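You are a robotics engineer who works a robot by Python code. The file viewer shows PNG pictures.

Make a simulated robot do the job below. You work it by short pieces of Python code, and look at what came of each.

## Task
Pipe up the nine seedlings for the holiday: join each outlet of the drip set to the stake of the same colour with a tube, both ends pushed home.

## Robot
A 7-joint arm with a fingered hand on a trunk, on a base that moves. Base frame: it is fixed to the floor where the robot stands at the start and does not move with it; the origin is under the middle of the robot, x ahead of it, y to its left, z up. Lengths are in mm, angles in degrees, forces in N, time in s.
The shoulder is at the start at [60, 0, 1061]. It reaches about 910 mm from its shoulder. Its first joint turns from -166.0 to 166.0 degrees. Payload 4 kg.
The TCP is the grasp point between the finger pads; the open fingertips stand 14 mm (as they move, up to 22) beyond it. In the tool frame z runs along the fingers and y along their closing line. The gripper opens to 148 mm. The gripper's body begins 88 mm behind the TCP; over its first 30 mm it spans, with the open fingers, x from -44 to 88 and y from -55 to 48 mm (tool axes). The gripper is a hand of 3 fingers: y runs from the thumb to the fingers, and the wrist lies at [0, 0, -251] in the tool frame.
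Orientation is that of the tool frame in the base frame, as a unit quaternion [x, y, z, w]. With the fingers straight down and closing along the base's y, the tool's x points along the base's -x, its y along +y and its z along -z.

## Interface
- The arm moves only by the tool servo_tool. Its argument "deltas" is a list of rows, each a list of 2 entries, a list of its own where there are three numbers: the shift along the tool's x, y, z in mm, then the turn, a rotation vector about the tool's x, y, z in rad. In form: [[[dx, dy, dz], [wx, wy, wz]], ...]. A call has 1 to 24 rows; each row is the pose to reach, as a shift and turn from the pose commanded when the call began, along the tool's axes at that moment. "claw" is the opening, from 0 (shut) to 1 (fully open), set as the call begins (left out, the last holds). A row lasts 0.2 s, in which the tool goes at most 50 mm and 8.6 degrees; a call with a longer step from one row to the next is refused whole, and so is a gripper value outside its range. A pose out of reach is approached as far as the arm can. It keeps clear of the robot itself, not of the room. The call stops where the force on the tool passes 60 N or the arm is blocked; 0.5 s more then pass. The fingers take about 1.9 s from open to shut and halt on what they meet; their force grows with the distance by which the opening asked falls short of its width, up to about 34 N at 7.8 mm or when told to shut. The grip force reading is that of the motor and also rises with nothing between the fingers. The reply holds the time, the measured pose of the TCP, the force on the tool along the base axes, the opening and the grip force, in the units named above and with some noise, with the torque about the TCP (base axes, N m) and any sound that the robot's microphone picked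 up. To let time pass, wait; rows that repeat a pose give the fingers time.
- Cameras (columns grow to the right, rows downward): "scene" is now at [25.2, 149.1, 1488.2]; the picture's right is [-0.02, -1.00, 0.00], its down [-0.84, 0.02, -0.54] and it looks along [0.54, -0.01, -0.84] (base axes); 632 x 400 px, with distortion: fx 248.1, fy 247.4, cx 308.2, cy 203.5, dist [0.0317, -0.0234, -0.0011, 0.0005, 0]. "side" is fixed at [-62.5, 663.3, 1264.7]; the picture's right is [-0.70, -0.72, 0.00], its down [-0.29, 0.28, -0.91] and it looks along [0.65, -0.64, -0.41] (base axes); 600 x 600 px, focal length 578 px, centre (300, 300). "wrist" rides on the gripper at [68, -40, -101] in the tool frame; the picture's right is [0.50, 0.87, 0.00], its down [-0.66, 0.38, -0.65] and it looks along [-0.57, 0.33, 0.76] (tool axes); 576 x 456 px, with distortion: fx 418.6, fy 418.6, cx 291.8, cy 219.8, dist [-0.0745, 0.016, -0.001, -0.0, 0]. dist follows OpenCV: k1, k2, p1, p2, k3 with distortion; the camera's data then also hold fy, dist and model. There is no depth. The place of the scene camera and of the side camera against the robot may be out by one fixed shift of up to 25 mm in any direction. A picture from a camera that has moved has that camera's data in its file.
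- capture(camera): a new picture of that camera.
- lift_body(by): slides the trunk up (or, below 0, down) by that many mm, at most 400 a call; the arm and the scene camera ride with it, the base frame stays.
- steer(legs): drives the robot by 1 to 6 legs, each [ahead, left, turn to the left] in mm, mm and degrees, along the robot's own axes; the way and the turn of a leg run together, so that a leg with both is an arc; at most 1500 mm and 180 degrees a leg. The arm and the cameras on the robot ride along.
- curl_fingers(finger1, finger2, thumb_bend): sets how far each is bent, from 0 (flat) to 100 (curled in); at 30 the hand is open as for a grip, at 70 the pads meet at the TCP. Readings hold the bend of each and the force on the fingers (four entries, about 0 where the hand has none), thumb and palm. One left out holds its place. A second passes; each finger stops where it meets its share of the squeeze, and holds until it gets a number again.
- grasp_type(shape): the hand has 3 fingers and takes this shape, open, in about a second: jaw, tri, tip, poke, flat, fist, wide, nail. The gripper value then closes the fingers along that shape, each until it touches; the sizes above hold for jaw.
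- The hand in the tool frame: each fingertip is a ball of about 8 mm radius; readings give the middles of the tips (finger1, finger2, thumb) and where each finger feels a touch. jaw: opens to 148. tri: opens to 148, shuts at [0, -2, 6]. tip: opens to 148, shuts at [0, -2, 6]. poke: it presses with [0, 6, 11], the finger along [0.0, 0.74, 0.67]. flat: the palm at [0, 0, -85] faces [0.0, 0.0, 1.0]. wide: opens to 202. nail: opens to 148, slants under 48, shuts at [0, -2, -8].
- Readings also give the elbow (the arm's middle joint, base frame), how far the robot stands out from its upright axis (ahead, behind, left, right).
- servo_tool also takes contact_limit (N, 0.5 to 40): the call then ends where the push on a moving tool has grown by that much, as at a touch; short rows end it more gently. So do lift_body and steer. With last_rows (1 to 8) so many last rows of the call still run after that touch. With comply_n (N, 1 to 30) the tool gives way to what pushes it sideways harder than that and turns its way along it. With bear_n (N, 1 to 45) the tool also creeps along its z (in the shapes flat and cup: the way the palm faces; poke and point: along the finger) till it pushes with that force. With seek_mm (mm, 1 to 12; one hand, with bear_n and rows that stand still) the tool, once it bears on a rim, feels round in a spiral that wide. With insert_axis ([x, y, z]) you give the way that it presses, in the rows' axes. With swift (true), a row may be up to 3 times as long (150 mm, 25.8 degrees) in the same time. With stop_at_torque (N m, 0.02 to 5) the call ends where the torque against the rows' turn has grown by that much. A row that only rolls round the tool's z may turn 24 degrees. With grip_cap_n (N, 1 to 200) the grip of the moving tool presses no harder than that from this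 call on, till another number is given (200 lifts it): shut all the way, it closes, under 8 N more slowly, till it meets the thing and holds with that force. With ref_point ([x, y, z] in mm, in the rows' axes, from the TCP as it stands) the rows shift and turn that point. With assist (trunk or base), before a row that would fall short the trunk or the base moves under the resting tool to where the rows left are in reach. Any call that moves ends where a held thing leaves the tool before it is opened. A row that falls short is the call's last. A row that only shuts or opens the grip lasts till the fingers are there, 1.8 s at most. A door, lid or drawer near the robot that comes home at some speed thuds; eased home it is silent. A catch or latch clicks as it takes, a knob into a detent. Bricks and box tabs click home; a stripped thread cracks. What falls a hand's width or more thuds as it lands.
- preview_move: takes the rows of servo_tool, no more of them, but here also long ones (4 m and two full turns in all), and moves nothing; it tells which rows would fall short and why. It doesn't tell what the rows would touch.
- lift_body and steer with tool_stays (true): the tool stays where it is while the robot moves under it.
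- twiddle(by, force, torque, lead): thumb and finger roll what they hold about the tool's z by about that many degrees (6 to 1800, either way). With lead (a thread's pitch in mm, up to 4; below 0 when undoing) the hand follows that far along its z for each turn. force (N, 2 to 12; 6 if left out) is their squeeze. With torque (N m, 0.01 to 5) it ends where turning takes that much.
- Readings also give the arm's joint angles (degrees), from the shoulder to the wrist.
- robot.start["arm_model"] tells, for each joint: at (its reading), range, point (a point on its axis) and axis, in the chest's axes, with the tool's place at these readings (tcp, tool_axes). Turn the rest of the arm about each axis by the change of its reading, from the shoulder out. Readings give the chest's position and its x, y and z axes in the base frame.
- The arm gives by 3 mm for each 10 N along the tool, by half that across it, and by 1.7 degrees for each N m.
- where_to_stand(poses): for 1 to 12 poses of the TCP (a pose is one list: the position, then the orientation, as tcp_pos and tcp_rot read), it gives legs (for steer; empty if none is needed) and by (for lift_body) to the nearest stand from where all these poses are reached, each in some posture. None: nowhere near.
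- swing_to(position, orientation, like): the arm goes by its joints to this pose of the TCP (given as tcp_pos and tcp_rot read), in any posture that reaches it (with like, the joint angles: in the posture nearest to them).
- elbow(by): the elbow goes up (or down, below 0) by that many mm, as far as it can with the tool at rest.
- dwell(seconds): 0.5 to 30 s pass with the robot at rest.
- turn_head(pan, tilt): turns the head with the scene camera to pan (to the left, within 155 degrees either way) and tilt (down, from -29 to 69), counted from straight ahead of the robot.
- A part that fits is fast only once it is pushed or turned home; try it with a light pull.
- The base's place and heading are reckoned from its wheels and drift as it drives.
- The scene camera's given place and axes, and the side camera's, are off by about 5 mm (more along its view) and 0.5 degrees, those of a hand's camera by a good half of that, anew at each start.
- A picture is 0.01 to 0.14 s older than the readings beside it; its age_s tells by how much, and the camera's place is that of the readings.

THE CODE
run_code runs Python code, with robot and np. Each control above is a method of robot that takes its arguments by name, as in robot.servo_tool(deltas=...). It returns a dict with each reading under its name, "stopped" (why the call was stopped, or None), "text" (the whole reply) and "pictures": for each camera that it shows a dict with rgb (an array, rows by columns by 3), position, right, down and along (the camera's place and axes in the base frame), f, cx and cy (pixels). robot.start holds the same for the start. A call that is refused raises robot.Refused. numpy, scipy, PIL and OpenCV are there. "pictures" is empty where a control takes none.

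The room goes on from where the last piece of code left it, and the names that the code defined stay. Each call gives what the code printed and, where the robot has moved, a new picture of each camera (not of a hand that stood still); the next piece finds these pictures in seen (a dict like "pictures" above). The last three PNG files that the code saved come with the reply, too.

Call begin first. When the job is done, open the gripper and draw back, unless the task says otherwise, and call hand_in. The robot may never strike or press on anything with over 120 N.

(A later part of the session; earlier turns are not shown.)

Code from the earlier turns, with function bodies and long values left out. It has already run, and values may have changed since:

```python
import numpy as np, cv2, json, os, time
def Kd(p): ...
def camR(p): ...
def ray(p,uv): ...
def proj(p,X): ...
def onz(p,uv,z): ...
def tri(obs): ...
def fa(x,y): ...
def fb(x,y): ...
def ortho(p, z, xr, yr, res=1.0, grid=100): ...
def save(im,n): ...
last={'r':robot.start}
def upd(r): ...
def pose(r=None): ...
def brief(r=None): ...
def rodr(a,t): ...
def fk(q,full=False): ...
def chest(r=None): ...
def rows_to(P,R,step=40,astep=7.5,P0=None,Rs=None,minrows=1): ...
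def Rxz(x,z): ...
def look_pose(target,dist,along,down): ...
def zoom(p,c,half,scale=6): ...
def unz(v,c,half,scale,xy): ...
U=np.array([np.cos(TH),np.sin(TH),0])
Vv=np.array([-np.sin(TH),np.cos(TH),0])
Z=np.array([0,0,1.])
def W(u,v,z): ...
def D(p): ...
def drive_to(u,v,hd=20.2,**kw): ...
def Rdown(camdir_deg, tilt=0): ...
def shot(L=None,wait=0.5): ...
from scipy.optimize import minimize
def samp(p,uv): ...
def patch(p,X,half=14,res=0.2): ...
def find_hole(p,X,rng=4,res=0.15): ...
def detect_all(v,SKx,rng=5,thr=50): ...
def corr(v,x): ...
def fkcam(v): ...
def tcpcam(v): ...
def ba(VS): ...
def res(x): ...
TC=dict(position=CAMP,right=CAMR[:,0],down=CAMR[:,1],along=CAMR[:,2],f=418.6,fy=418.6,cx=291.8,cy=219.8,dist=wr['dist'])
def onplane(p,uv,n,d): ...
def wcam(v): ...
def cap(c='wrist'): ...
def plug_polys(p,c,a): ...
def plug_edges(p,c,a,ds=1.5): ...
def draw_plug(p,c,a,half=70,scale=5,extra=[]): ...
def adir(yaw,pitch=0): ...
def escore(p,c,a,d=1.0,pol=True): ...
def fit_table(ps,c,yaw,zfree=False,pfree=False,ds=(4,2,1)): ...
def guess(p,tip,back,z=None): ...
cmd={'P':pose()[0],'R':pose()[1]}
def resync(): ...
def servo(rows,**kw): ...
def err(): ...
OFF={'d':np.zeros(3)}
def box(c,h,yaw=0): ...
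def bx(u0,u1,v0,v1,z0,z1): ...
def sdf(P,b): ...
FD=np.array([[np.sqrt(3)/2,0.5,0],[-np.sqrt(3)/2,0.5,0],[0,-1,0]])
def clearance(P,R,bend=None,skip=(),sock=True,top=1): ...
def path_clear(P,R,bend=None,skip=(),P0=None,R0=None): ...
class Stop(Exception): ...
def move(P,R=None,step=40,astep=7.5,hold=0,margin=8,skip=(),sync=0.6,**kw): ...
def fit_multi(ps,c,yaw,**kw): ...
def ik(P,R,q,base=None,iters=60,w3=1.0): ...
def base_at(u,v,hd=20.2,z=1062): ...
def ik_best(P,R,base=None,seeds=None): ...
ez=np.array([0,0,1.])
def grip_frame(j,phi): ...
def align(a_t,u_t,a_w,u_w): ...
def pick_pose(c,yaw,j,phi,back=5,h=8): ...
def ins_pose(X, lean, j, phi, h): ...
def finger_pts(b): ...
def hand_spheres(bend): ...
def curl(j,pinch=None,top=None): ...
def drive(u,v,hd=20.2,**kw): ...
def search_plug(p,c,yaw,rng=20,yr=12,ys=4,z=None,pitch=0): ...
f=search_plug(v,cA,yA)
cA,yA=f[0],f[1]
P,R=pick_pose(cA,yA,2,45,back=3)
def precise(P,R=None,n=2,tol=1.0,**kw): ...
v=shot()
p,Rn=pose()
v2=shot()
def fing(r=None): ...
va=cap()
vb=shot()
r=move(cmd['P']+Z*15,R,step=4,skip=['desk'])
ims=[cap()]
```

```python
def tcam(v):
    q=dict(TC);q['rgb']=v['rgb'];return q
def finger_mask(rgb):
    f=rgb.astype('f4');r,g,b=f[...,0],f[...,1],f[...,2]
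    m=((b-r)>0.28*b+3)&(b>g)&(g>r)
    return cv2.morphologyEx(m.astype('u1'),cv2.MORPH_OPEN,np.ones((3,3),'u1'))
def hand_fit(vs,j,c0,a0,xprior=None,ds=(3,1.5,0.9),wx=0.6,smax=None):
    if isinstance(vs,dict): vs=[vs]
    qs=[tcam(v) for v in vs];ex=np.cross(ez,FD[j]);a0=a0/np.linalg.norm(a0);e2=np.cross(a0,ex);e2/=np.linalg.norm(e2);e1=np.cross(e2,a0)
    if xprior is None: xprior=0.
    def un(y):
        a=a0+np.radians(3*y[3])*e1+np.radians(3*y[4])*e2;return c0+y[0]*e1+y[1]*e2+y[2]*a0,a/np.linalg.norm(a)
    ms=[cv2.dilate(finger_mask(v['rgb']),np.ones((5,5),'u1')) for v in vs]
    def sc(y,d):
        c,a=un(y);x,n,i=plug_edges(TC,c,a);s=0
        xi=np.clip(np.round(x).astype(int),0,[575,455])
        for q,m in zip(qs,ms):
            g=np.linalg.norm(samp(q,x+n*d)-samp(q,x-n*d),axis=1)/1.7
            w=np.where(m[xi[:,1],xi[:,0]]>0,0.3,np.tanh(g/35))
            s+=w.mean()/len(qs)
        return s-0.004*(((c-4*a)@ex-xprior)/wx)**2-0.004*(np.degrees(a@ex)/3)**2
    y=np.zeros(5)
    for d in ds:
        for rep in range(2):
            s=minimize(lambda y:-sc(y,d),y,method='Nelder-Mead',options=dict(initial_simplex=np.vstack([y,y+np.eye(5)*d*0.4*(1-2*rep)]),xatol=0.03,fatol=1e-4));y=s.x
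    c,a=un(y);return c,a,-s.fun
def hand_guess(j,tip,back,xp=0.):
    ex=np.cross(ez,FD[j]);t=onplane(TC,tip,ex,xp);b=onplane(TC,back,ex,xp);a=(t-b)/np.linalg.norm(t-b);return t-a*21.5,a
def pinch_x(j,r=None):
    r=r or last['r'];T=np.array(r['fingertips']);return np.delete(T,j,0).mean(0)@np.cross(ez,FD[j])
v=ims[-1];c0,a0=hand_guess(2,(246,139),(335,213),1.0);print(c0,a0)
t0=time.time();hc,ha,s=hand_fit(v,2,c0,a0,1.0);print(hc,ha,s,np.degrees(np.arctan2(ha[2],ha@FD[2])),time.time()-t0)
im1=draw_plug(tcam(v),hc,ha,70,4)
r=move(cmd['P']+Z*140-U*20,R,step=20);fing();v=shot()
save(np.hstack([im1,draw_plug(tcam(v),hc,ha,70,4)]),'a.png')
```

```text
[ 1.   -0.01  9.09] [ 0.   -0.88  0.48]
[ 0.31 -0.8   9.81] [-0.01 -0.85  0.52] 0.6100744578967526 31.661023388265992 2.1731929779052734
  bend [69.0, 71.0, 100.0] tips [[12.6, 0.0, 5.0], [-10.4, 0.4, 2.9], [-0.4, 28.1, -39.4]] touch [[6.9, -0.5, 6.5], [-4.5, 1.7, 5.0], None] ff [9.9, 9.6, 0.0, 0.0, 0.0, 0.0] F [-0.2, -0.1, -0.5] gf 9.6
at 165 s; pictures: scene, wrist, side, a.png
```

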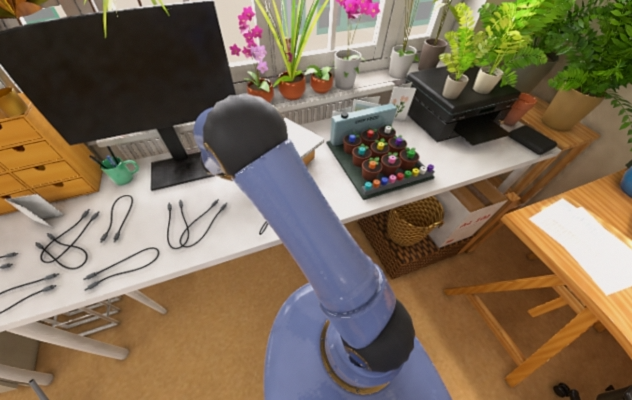

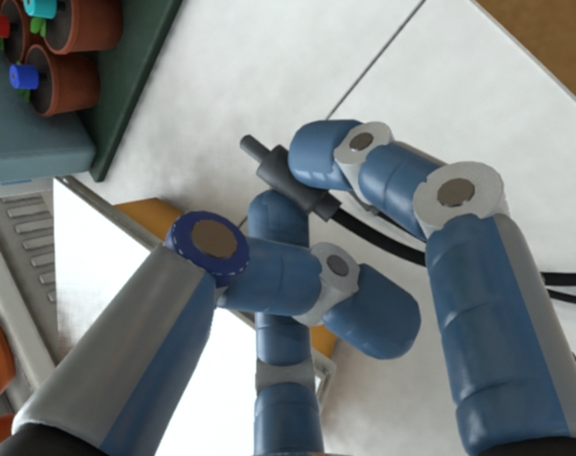

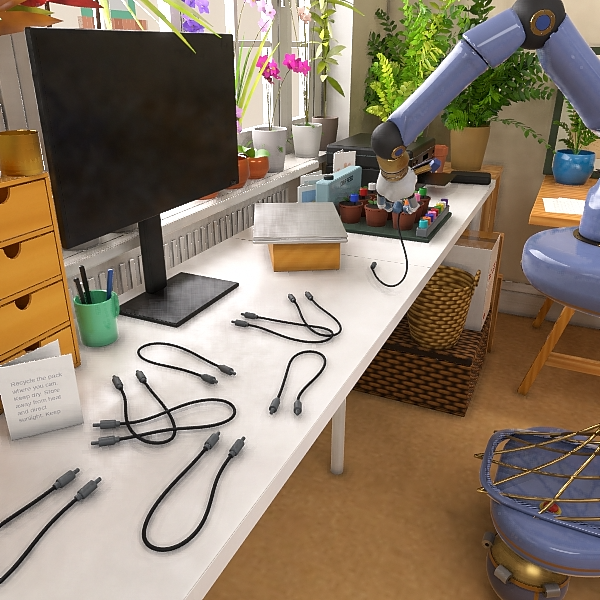

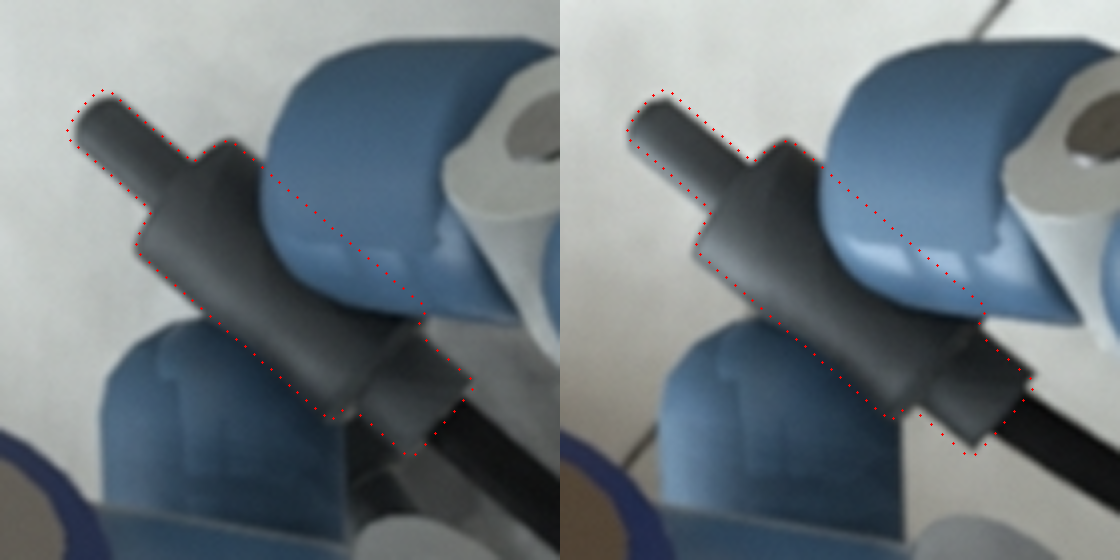

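```python
a_t=ha;u_t=np.cross(np.cross(ez,FD[2]),a_t);u_t*=np.sign(u_t@FD[2])
Rh=align(a_t,u_t,adir(-86,-40),Z)
move(W(540,-640,1050),Rh,step=20);s1=cap('side')
move(W(530,-640,1220),Rh,step=20);s2=cap('side');fing();upd(robot.dwell(seconds=2));s3=cap('side');print(last['r']['joint angles'])
save(np.hstack([zoom(s,(400,170),(70,150),3) for s in (s1,s2,s3)]),'a.png')
```

```text
bend [69.0, 71.0, 100.0] tips [[11.5, -0.6, 5.7], [-9.2, 0.3, 2.7], [0.0, 28.4, -38.9]] touch [[7.1, 0.3, 5.6], [-4.2, 1.1, 6.2], None] ff [8.6, 8.9, 0.0, 0.0, 0.0, 0.0] F [-0.2, 0.4, 0.4] gf 8.3
[4.5, 23.5, 4.4, 52.4, 6.7, 105.0, -93.2]
at 177 s; pictures: scene, wrist, side, a.png
```

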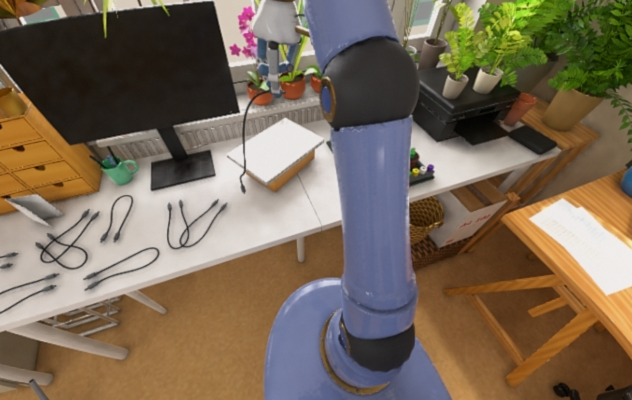

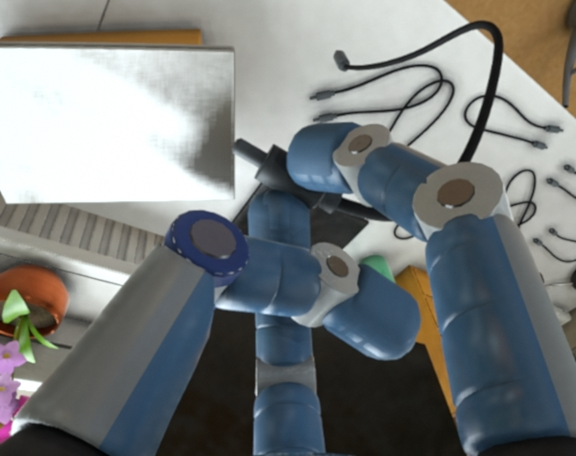

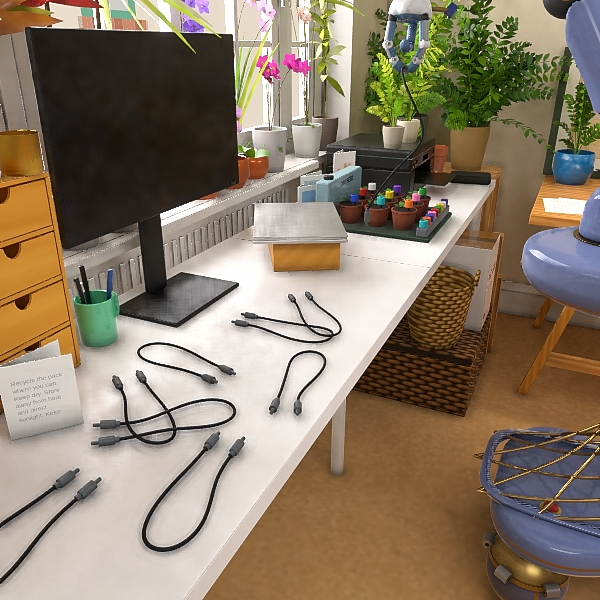

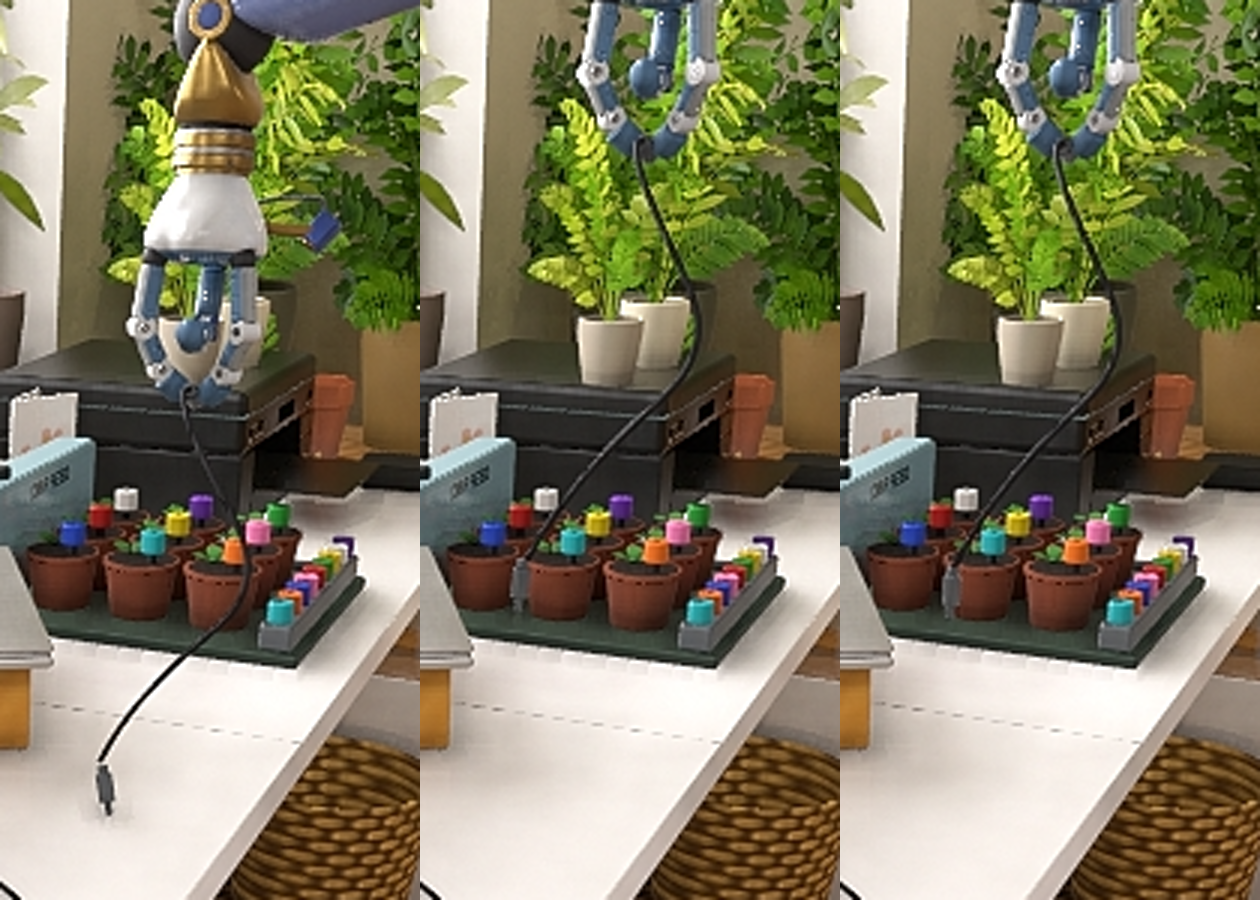

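```python
v=seen['wrist'];c0,a0=hand_guess(2,(237,144),(338,207),1.0);hc,ha,s=hand_fit(v,2,c0,a0,1.0);print(hc,ha,s,np.degrees(np.arctan2(ha[2],ha@FD[2])))
a_t=ha;u_t=np.cross(np.cross(ez,FD[2]),a_t);u_t*=np.sign(u_t@FD[2])
Rh=align(a_t,u_t,adir(-90,-5),Z)
move(W(500,-640,1080),Rh,step=20)
move(W(510,-680,980),Rh,step=15);move(W(530,-760,800),Rh,step=15);fing();v=shot()
c0,a0=hand_guess(2,(237,144),(338,207),1.0);hc,ha,s=hand_fit(v,2,c0,a0,1.0);print(hc,ha,s,np.degrees(np.arctan2(ha[2],ha@FD[2])))
save(draw_plug(tcam(v),hc,ha,70,4),'a.png')
```

```text
[ 0.23 -1.25 10.91] [-0.02 -0.98  0.2 ] 0.5612738424797346 11.823442287934498
  bend [70.0, 71.0, 100.0] tips [[10.5, -0.8, 4.1], [-8.8, 0.1, 2.7], [0.3, 27.9, -38.7]] touch [[6.1, 0.6, 8.1], [-5.0, 1.0, 9.8], None] ff [9.1, 9.2, 0.0, 0.0, 0.0, 0.1] F [0.1, 0.1, 0.4] gf 9.5
[ 0.42 -1.04 11.47] [-0.05 -1.   -0.  ] 0.6692398759992592 -0.013863603442993748
at 187 s; pictures: scene, wrist, side, a.png
```

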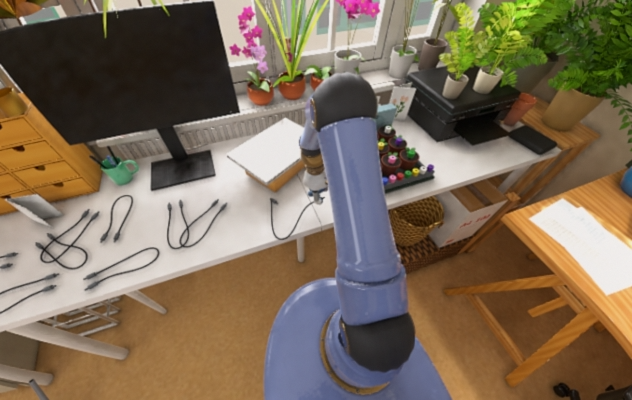

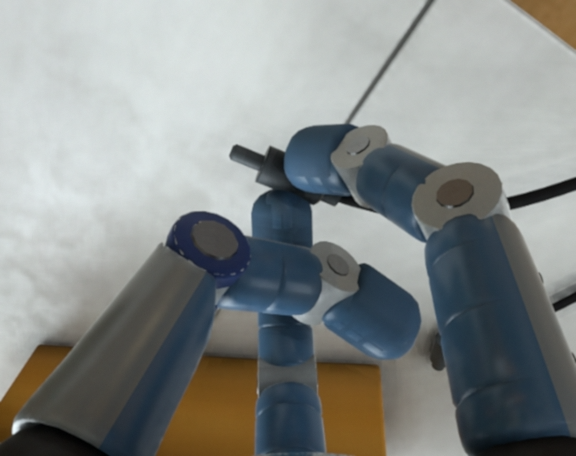

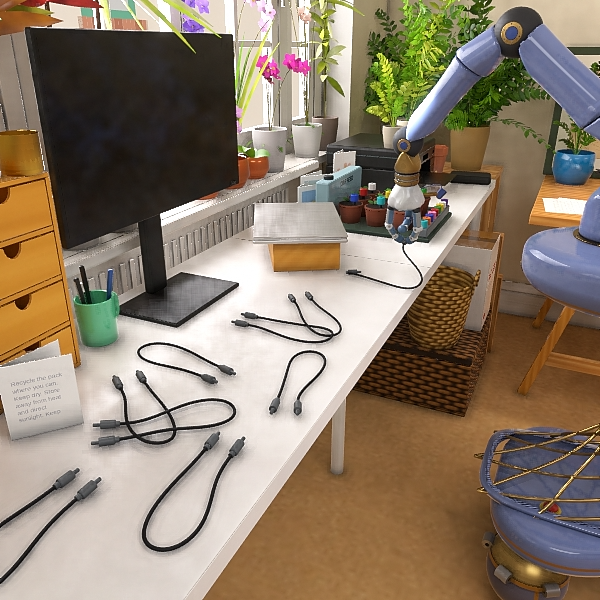

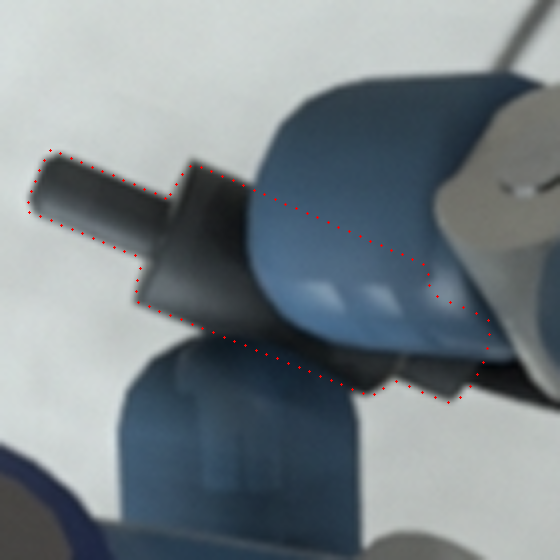

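```python
move(W(545,-770,765),Rh,step=15,skip=['desk'])
r=move(W(545,-770,745),Rh,step=2,contact_limit=2,skip=['desk']);fing();brief()
curl(2,60);fing()
move(cmd['P']+Z*50,step=15,skip=['desk']);upd(robot.grasp_type(shape='jaw'))
move(W(510,-720,880),Rdown(0));v=shot()
```

```text
move: stopped stopped in row 10: the force on the tool changed by as much as was asked; the commanded pose now lies on the row's line, as far along as the tool got err 6.6 0.3
  bend [70.0, 71.0, 100.0] tips [[10.5, -0.8, 4.1], [-8.8, 0.1, 2.7], [0.5, 29.2, -38.7]] touch [[6.4, 1.1, 7.9], [-4.2, 2.7, 8.9], None] ff [9.8, 9.4, 0.0, 0.1, 0.0, 0.0] F [0.2, 0.2, 2.0] gf 9.3
t 195.1 pos [777.5, -534.5, 751.6] rot [-0.162, 0.985, -0.061, 0.009] F [0.2, 0.2, 2.0] w 38.1 gf 9.3 stop stopped in row 10: the force on the tool changed by as much as was asked; the commanded pose now lies on the row's line, as far along as the tool got
  bend [60.0, 60.0, 100.0] tips [[24.1, 12.9, 6.5], [-23.0, 12.9, 6.0], [0.2, 28.8, -38.5]] touch [[20.6, 15.8, 15.0], [-20.3, 17.0, 15.2], None] ff [0.7, 0.5, 0.0, 0.0, 0.0, 0.0] F [0.3, 0.0, 1.0] gf 0.0
at 202 s; pictures: scene, wrist, side
```

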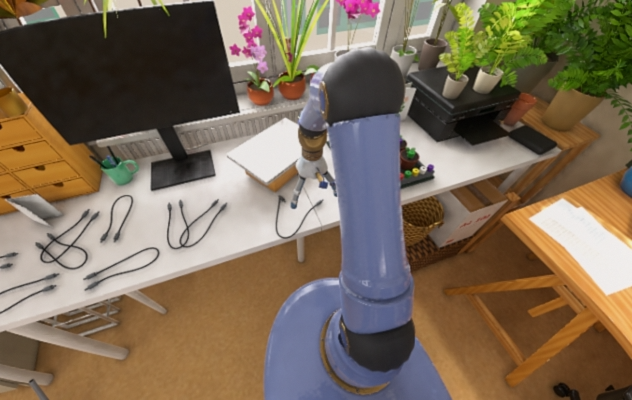

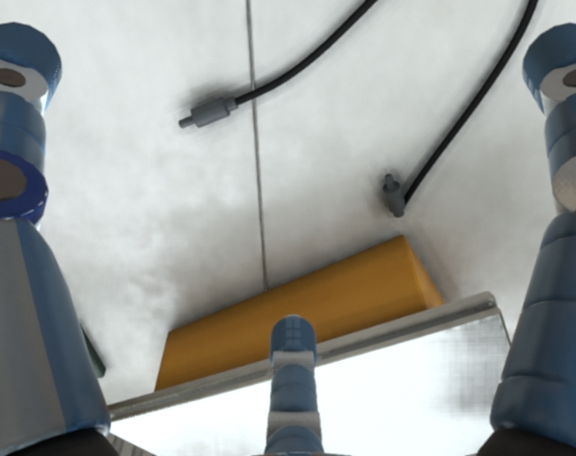

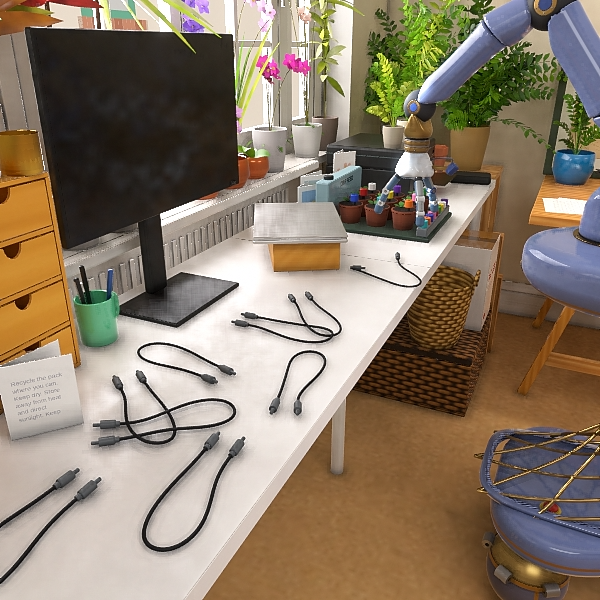

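```python
ZT=735.
c,y=guess(v,(180,124),(236,103));f=search_plug(v,c,y,rng=6);print(D(f[0]),f[1:])
cA,yA=f[0],f[1];J=2;PHI=58
curl(J,62,64)
P,R=pick_pose(cA,yA,J,PHI,back=4,h=9)
print(clearance(P,R,top=3),ik_best(P,R)[:2])
move(P+Z*90-adir(yA)*30,R);move(P+Z*30-adir(yA)*30,R);v=shot();print(last['r']['joint angles'])
f=search_plug(v,cA,yA,rng=10);print(D(f[0]),f[1:])
save(draw_plug(v,f[0],adir(f[1]),80,4),'a.png')
```

```text
[ 547.69 -768.72  741.  ] (np.float64(-67.75556908003199), np.float64(0.0), np.float64(0.6886297464370728))
[(-3.7, 'desk', 'f0_2'), (88.8, 'laptop', 'palm'), (152.4, 'tray', 'f2_2')] [(40.0, array([-38.,  67., -30., 107., -72.,  33., -19.])), (12.0, array([-39.,  67., -31., 107., 110., -31., 160.]))]
[-45.6, 62.7, -33.5, 110.7, -62.2, 32.7, -26.0]
[ 548.35 -771.01  741.  ] (np.float64(-67.45316083459011), np.float64(0.0), np.float64(0.6453870534896851))
at 207 s; pictures: scene, wrist, side, a.png
```

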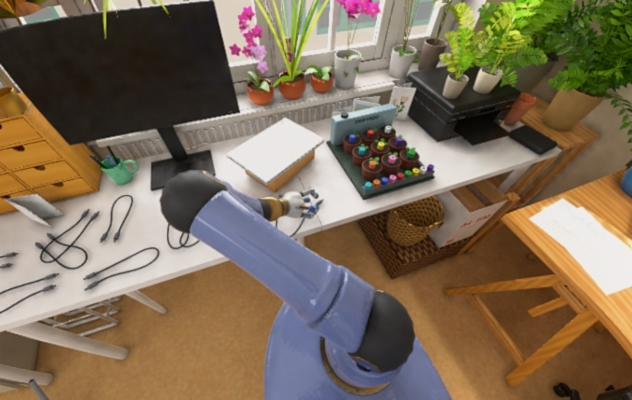

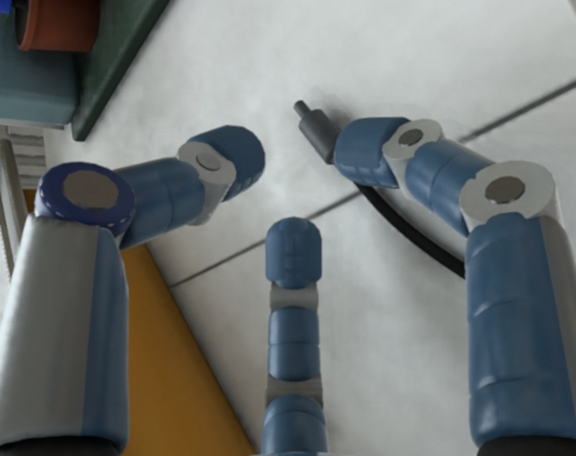

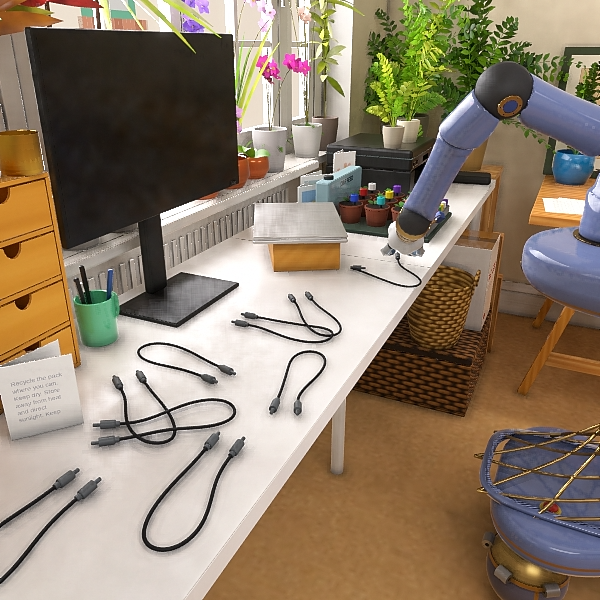

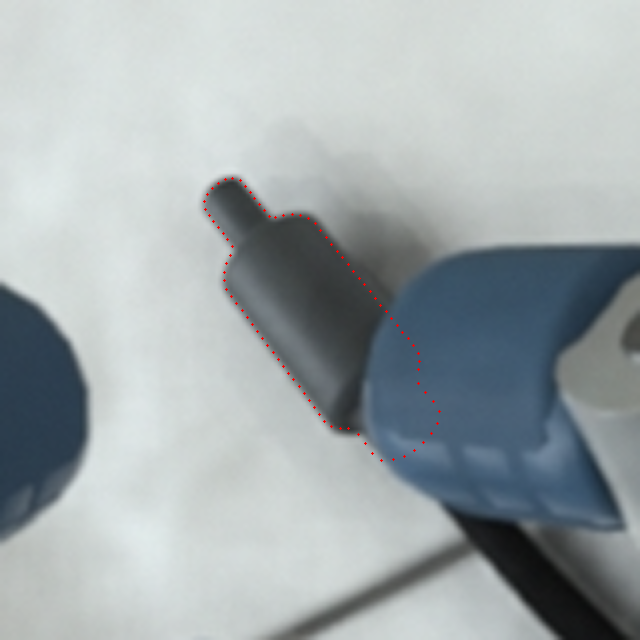

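```python
cA,yA=f[0],f[1]
P,R=pick_pose(cA,yA,J,PHI,back=4,h=9)
precise(P+Z*14,R,skip=['desk']);fing()
r=move(P-Z*6,R,step=1.5,contact_limit=2.5,skip=['desk']);fing();ims=[cap()]
curl(J,64.5,66);fing()
r=move(cmd['P']-Z*5,R,step=1,contact_limit=3,skip=['desk']);fing();print(D(pose()[0]-P));ims.append(cap())
curl(J,72);fing();ims.append(cap())
curl(J,None,69);fing();ims.append(cap())
save(np.vstack([np.hstack([zoom(w,(300,185),75,4) for w in ims[k:k+2]]) for k in (0,2)]),'a.png')
```

```text
bend [62.0, 62.0, 64.0] tips [[20.3, 12.6, 6.0], [-19.9, 12.5, 5.9], [-0.1, -18.6, 5.3]] touch None ff [0.1, 0.0, 0.0, 0.0, 0.0, 0.0] F [0.1, -0.5, -1.0] gf 0.0
  move: stopped stopped in row 10: the force on the tool changed by as much as was asked; the commanded pose now lies on the row's line, as far along as the tool got err 9.1 0.2
  bend [62.0, 62.0, 64.0] tips [[20.0, 12.0, 6.2], [-18.4, 11.6, 6.8], [-0.1, -18.6, 5.3]] touch [[22.9, 18.2, 11.2], [-21.9, 19.2, 10.3], None] ff [0.9, 0.4, 0.0, 0.1, 0.1, 0.0] F [0.0, -0.5, 0.8] gf 0.6
  bend [64.0, 64.0, 66.0] tips [[16.5, 9.9, 5.5], [-16.6, 10.9, 6.3], [0.2, -14.7, 5.9]] touch None ff [0.0, 0.0, 0.1, 0.1, 0.1, 0.1] F [0.3, 0.3, -0.4] gf 0.0
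  move: stopped stopped in row 5: the force on the tool changed by as much as was asked; the commanded pose now lies on the row's line, as far along as the tool got err 2.4 0.3
  bend [64.0, 64.0, 66.0] tips [[15.8, 8.9, 6.4], [-16.8, 8.8, 5.2], [0.2, -14.7, 5.9]] touch [[19.1, 16.1, 10.1], [-20.5, 16.9, 11.5], None] ff [2.5, 2.2, 0.0, 0.1, 0.1, 0.1] F [0.0, -0.5, 4.7] gf 2.5
[-1.1  -3.3  -0.15]
  bend [67.0, 66.0, 66.0] tips [[11.8, 4.0, 6.6], [-13.1, 5.2, 7.9], [0.2, -14.7, 5.9]] touch [[6.0, 4.1, 8.4], [-6.5, 6.1, 8.0], None] ff [4.7, 4.7, 0.1, 0.0, 0.1, 0.0] F [0.2, 0.2, -0.7] gf 5.1
  bend [67.0, 66.0, 69.0] tips [[11.8, 4.0, 6.6], [-13.1, 5.2, 7.9], [0.3, -9.9, 6.1]] touch [[5.5, 4.8, 8.1], [-7.3, 6.0, 8.1], None] ff [4.9, 4.7, 0.1, 0.0, 0.1, 0.0] F [0.2, 0.1, 0.1] gf 4.9
at 215 s; pictures: scene, wrist, side, a.png
```

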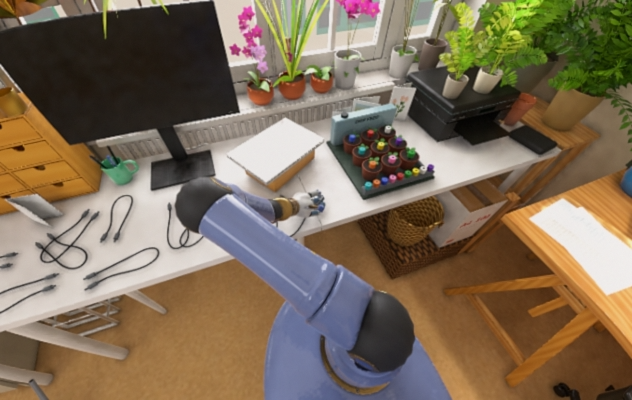

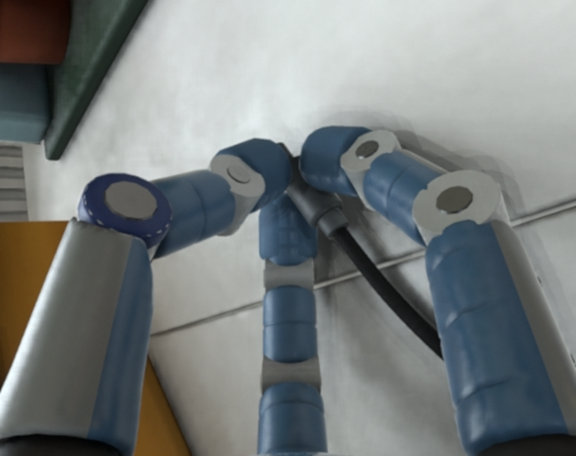

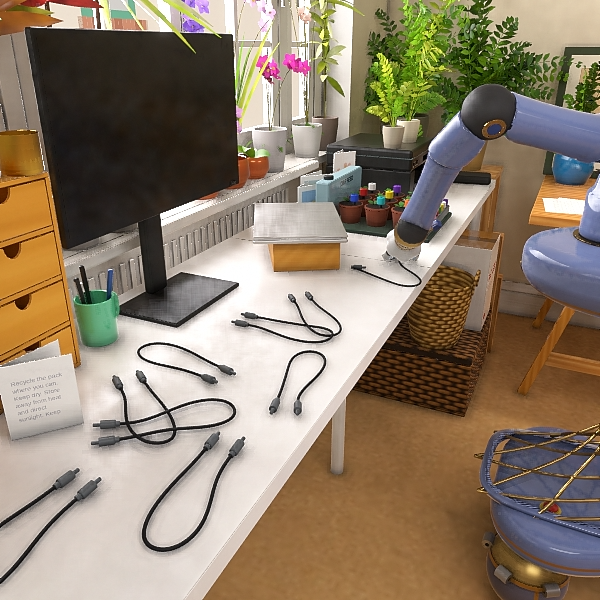

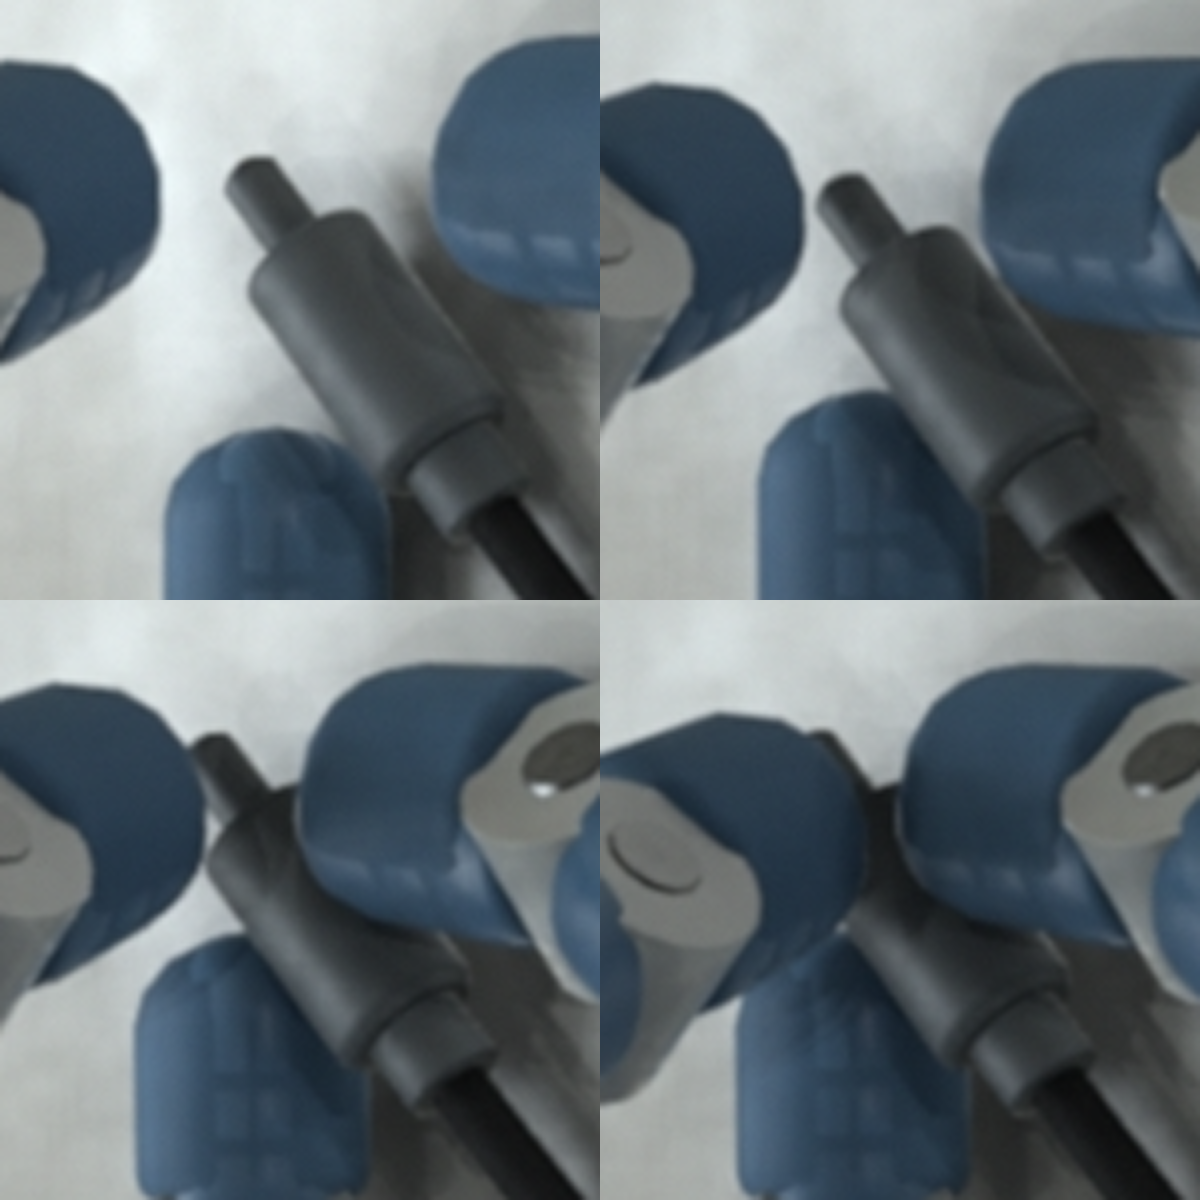

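```python
p,Rn=pose(ims[1]['state']);c0=Rn.inv().apply(cA-p);a0=Rn.inv().apply(adir(yA))
def phi_of(a,j): return round(float(np.degrees(np.arctan2(a[2],a@FD[j]))),1)
hc,ha,s=hand_fit(ims[1],J,c0,a0,0.);print(hc,ha,s,phi_of(ha,J));o=[draw_plug(tcam(ims[1]),hc,ha,65,3)]
c0,a0=hand_guess(J,(278,145),(341,222),-0.5)
hc,ha,s=hand_fit(ims[2],J,c0,a0,-0.5);print(hc,ha,s,phi_of(ha,J));o.append(draw_plug(tcam(ims[2]),hc,ha,65,3))
move(cmd['P']+Z*25,R,step=5,skip=['desk']);fing();w=cap();o.append(draw_plug(tcam(w),hc,ha,65,3))
curl(J,75);fing();w=shot();fing();o.append(draw_plug(tcam(w),hc,ha,65,3))
move(cmd['P']+Z*120,R,step=20);fing();w=shot();o.append(draw_plug(tcam(w),hc,ha,65,3))
upd(robot.dwell(seconds=10));fing();w=shot();o.append(draw_plug(tcam(w),hc,ha,65,3))
save(np.vstack([np.hstack(o[:3]),np.hstack(o[3:])]),'a.png')
```

```text
[-1.26  8.21  7.23] [-0.09 -0.45  0.89] 0.5529043170225769 62.9
[-1.28  7.61 15.34] [-0.11 -0.62  0.78] 0.3315122596210121 51.3
  bend [67.0, 66.0, 69.0] tips [[11.8, 4.0, 6.6], [-13.1, 5.2, 7.9], [0.3, -9.9, 6.1]] touch [[5.9, 4.8, 8.1], [-6.5, 6.2, 8.5], None] ff [4.8, 4.6, 0.0, 0.0, 0.1, 0.1] F [-0.2, 0.0, 0.0] gf 5.5
  bend [69.0, 67.0, 70.0] tips [[11.4, 2.9, 5.8], [-11.9, 4.3, 6.6], [0.3, -9.9, 6.1]] touch [[6.1, 2.9, 6.6], [-6.4, 5.0, 6.9], [0.3, -4.9, 9.8]] ff [8.1, 7.8, 0.0, 0.1, 2.4, 0.0] F [-0.3, -0.5, 0.6] gf 8.9
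  bend [69.0, 67.0, 70.0] tips [[11.4, 2.9, 5.8], [-11.9, 4.3, 6.6], [-0.1, -10.5, 7.5]] touch [[6.4, 2.9, 7.4], [-7.2, 4.9, 6.8], [0.2, -4.9, 10.0]] ff [8.1, 7.9, 0.1, 0.0, 2.6, 0.0] F [-0.1, 0.2, 0.2] gf 9.1
  bend [69.0, 67.0, 70.0] tips [[11.4, 2.9, 5.8], [-11.9, 4.3, 6.6], [-0.1, -10.5, 7.5]] touch [[5.6, 2.4, 6.8], [-7.3, 5.5, 6.6], [-0.5, -5.3, 10.1]] ff [7.9, 7.9, 0.0, 0.0, 2.4, 0.1] F [1.0, 0.5, -0.3] gf 9.1
  bend [69.0, 68.0, 68.0] tips [[11.2, 2.3, 6.4], [-11.9, 2.6, 5.1], [0.1, -11.3, 5.5]] touch [[5.4, 3.2, 7.4], [-6.0, 3.0, 6.6], None] ff [7.8, 7.8, 0.0, 0.0, 0.2, 0.0] F [0.0, -0.1, -0.3] gf 7.9
at 234 s; pictures: scene, wrist, side, a.png
```

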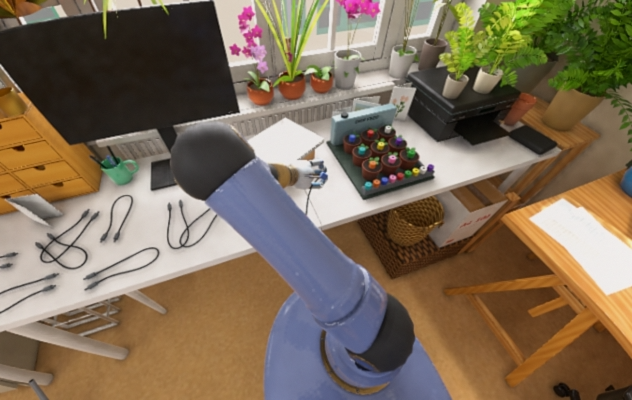

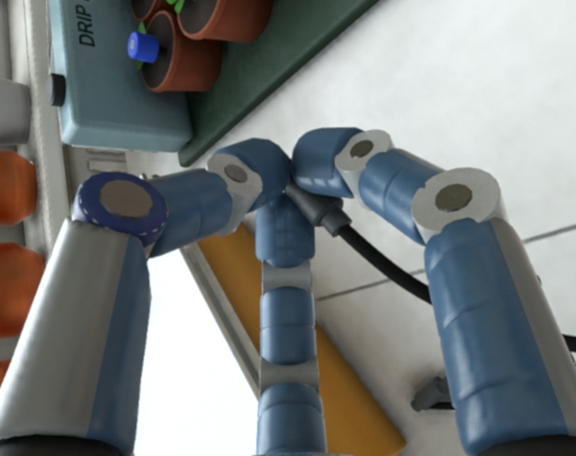

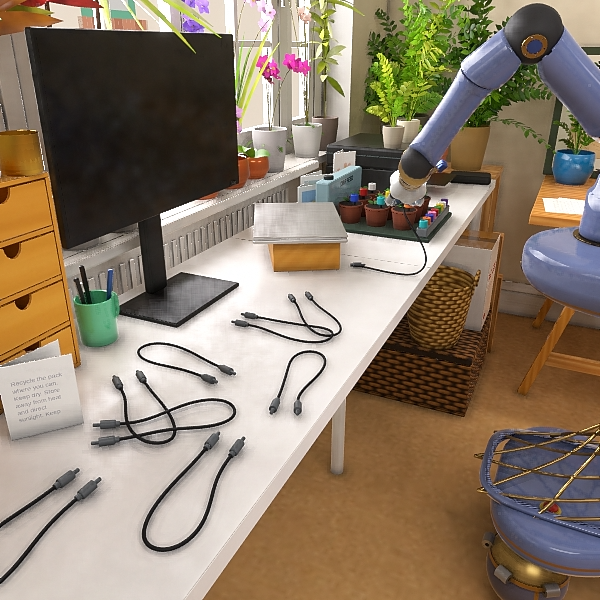

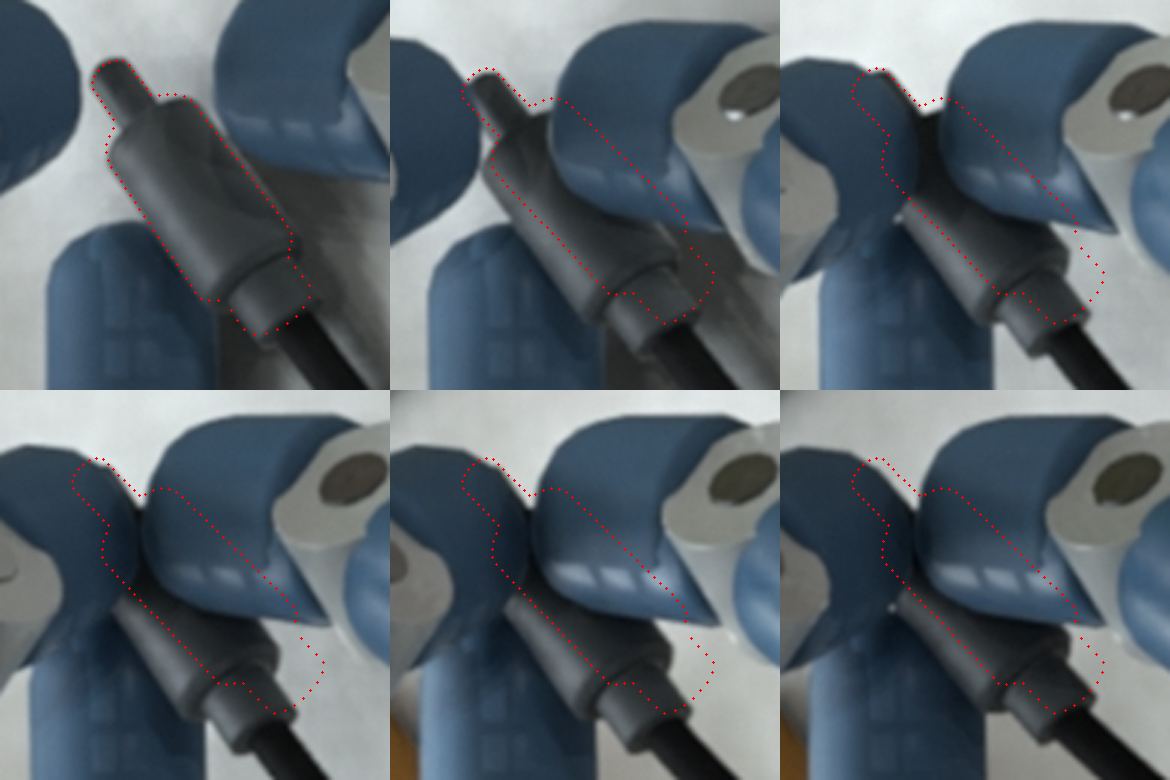

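```python
move(cmd['P']-Z*110,R,step=20);fing();o=[zoom(cap(),(300,180),65,3)]
for b in (70,71,72,73,75):
    curl(J,None,b);fing();w=shot();fing();o.append(zoom(w,(300,180),65,3))
    if last['r']['finger forces'][0]<2: break
while len(o)<6: o.append(o[0]*0)
save(np.vstack([np.hstack(o[:3]),np.hstack(o[3:])]),'a.png')
```

```text
bend [72.0, 71.0, 68.0] tips [[6.0, 2.4, 4.1], [-6.0, 2.7, 3.8], [-0.2, -10.7, 6.2]] touch None ff [0.1, 0.1, 0.1, 0.0, 0.0, 0.0] F [-1.1, 0.0, 0.3] gf 0.1
  bend [71.0, 71.0, 70.0] tips [[6.0, 2.4, 4.1], [-6.0, 2.7, 3.8], [0.0, -10.2, 7.2]] touch None ff [0.1, 0.0, 0.1, 0.0, 0.1, 0.0] F [0.0, -0.8, -0.4] gf 0.0
  bend [71.0, 71.0, 70.0] tips [[6.0, 2.4, 4.1], [-6.0, 2.7, 3.8], [0.0, -10.2, 7.2]] touch None ff [0.1, 0.1, 0.0, 0.0, 0.0, 0.1] F [-0.1, -0.3, -0.7] gf 0.1
at 242 s; pictures: scene, wrist, side, a.png
```

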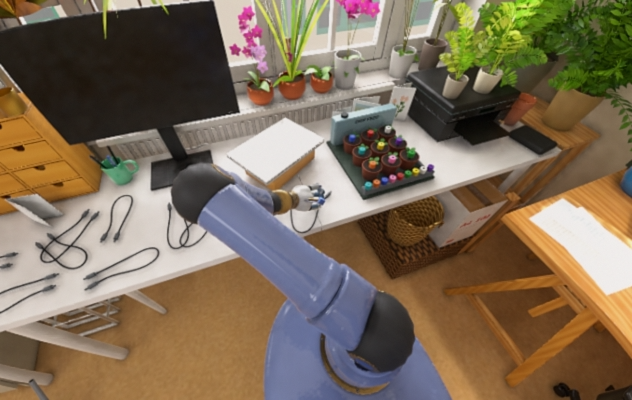

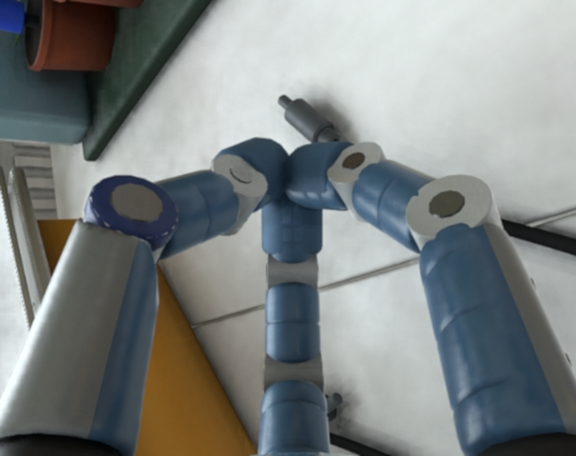

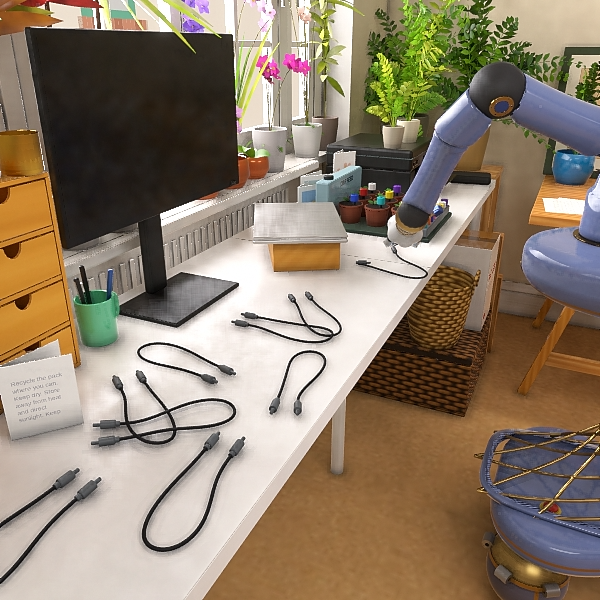

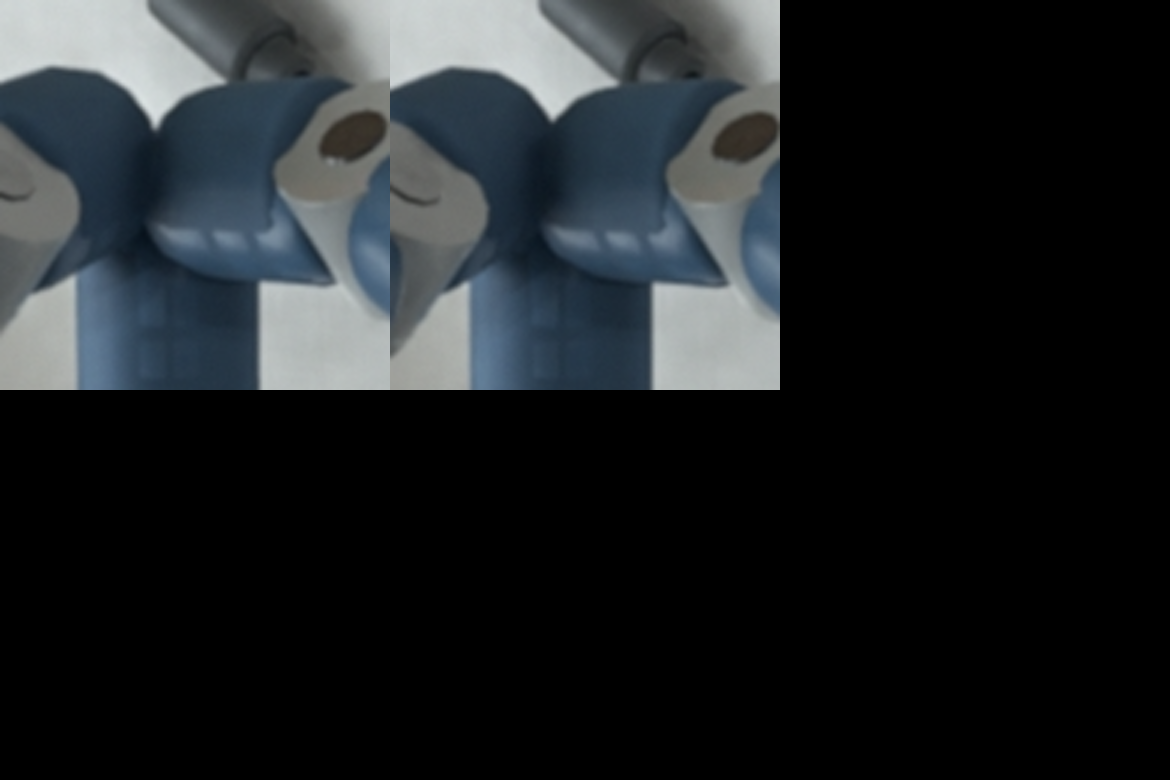

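```python
move(cmd['P']+Z*70,R,step=20);upd(robot.grasp_type(shape='jaw'))
move(W(500,-700,930),Rdown(0,10));v=shot()
save(ortho(v,741,(620,900),(-650,-250),0.5,grid=None),'a.png') if False else None
def orthoD(p,z,ur,vr,res=0.5,grid=50):
    us=np.arange(ur[1],ur[0],-res);vs=np.arange(vr[1],vr[0],-res);A,B=np.meshgrid(us,vs,indexing='ij')
    P=A[...,None]*U+B[...,None]*Vv+z*Z;Xc=(P.reshape(-1,3)-p['position'])@camR(p);K,d=Kd(p)
    zz=np.maximum(Xc[:,2],1e-3);x=Xc[:,0]/zz;y=Xc[:,1]/zz;r2=np.minimum(x*x+y*y,10);k=1+d[0]*r2+d[1]*r2*r2
    u=K[0,0]*(x*k+2*d[2]*x*y+d[3]*(r2+2*x*x))+K[0,2];w=K[1,1]*(y*k+d[2]*(r2+2*y*y)+2*d[3]*x*y)+K[1,2]
    bad=(Xc[:,2]<=1)|(r2>2.6);u[bad]=-10;w[bad]=-10
    im=cv2.remap(p['rgb'],u.reshape(A.shape).astype('f4'),w.reshape(A.shape).astype('f4'),cv2.INTER_CUBIC)
    for gu in np.arange(np.ceil(ur[0]/grid)*grid,ur[1],grid):
        r=int((ur[1]-gu)/res);cv2.putText(im,str(int(gu)),(2,r+4),0,0.4,(255,0,0),1)
        for gv in np.arange(np.ceil(vr[0]/grid)*grid,vr[1],grid): cv2.drawMarker(im,(int((vr[1]-gv)/res),r),(255,0,0),cv2.MARKER_CROSS,5)
    for gv in np.arange(np.ceil(vr[0]/grid)*grid,vr[1],grid): cv2.putText(im,str(int(gv)),(int((vr[1]-gv)/res)-16,12),0,0.4,(255,0,0),1)
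    return im
save(orthoD(v,740,(400,700),(-900,-500)),'a.png')
```

```text
at 248 s; pictures: scene, wrist, side, a.png
```

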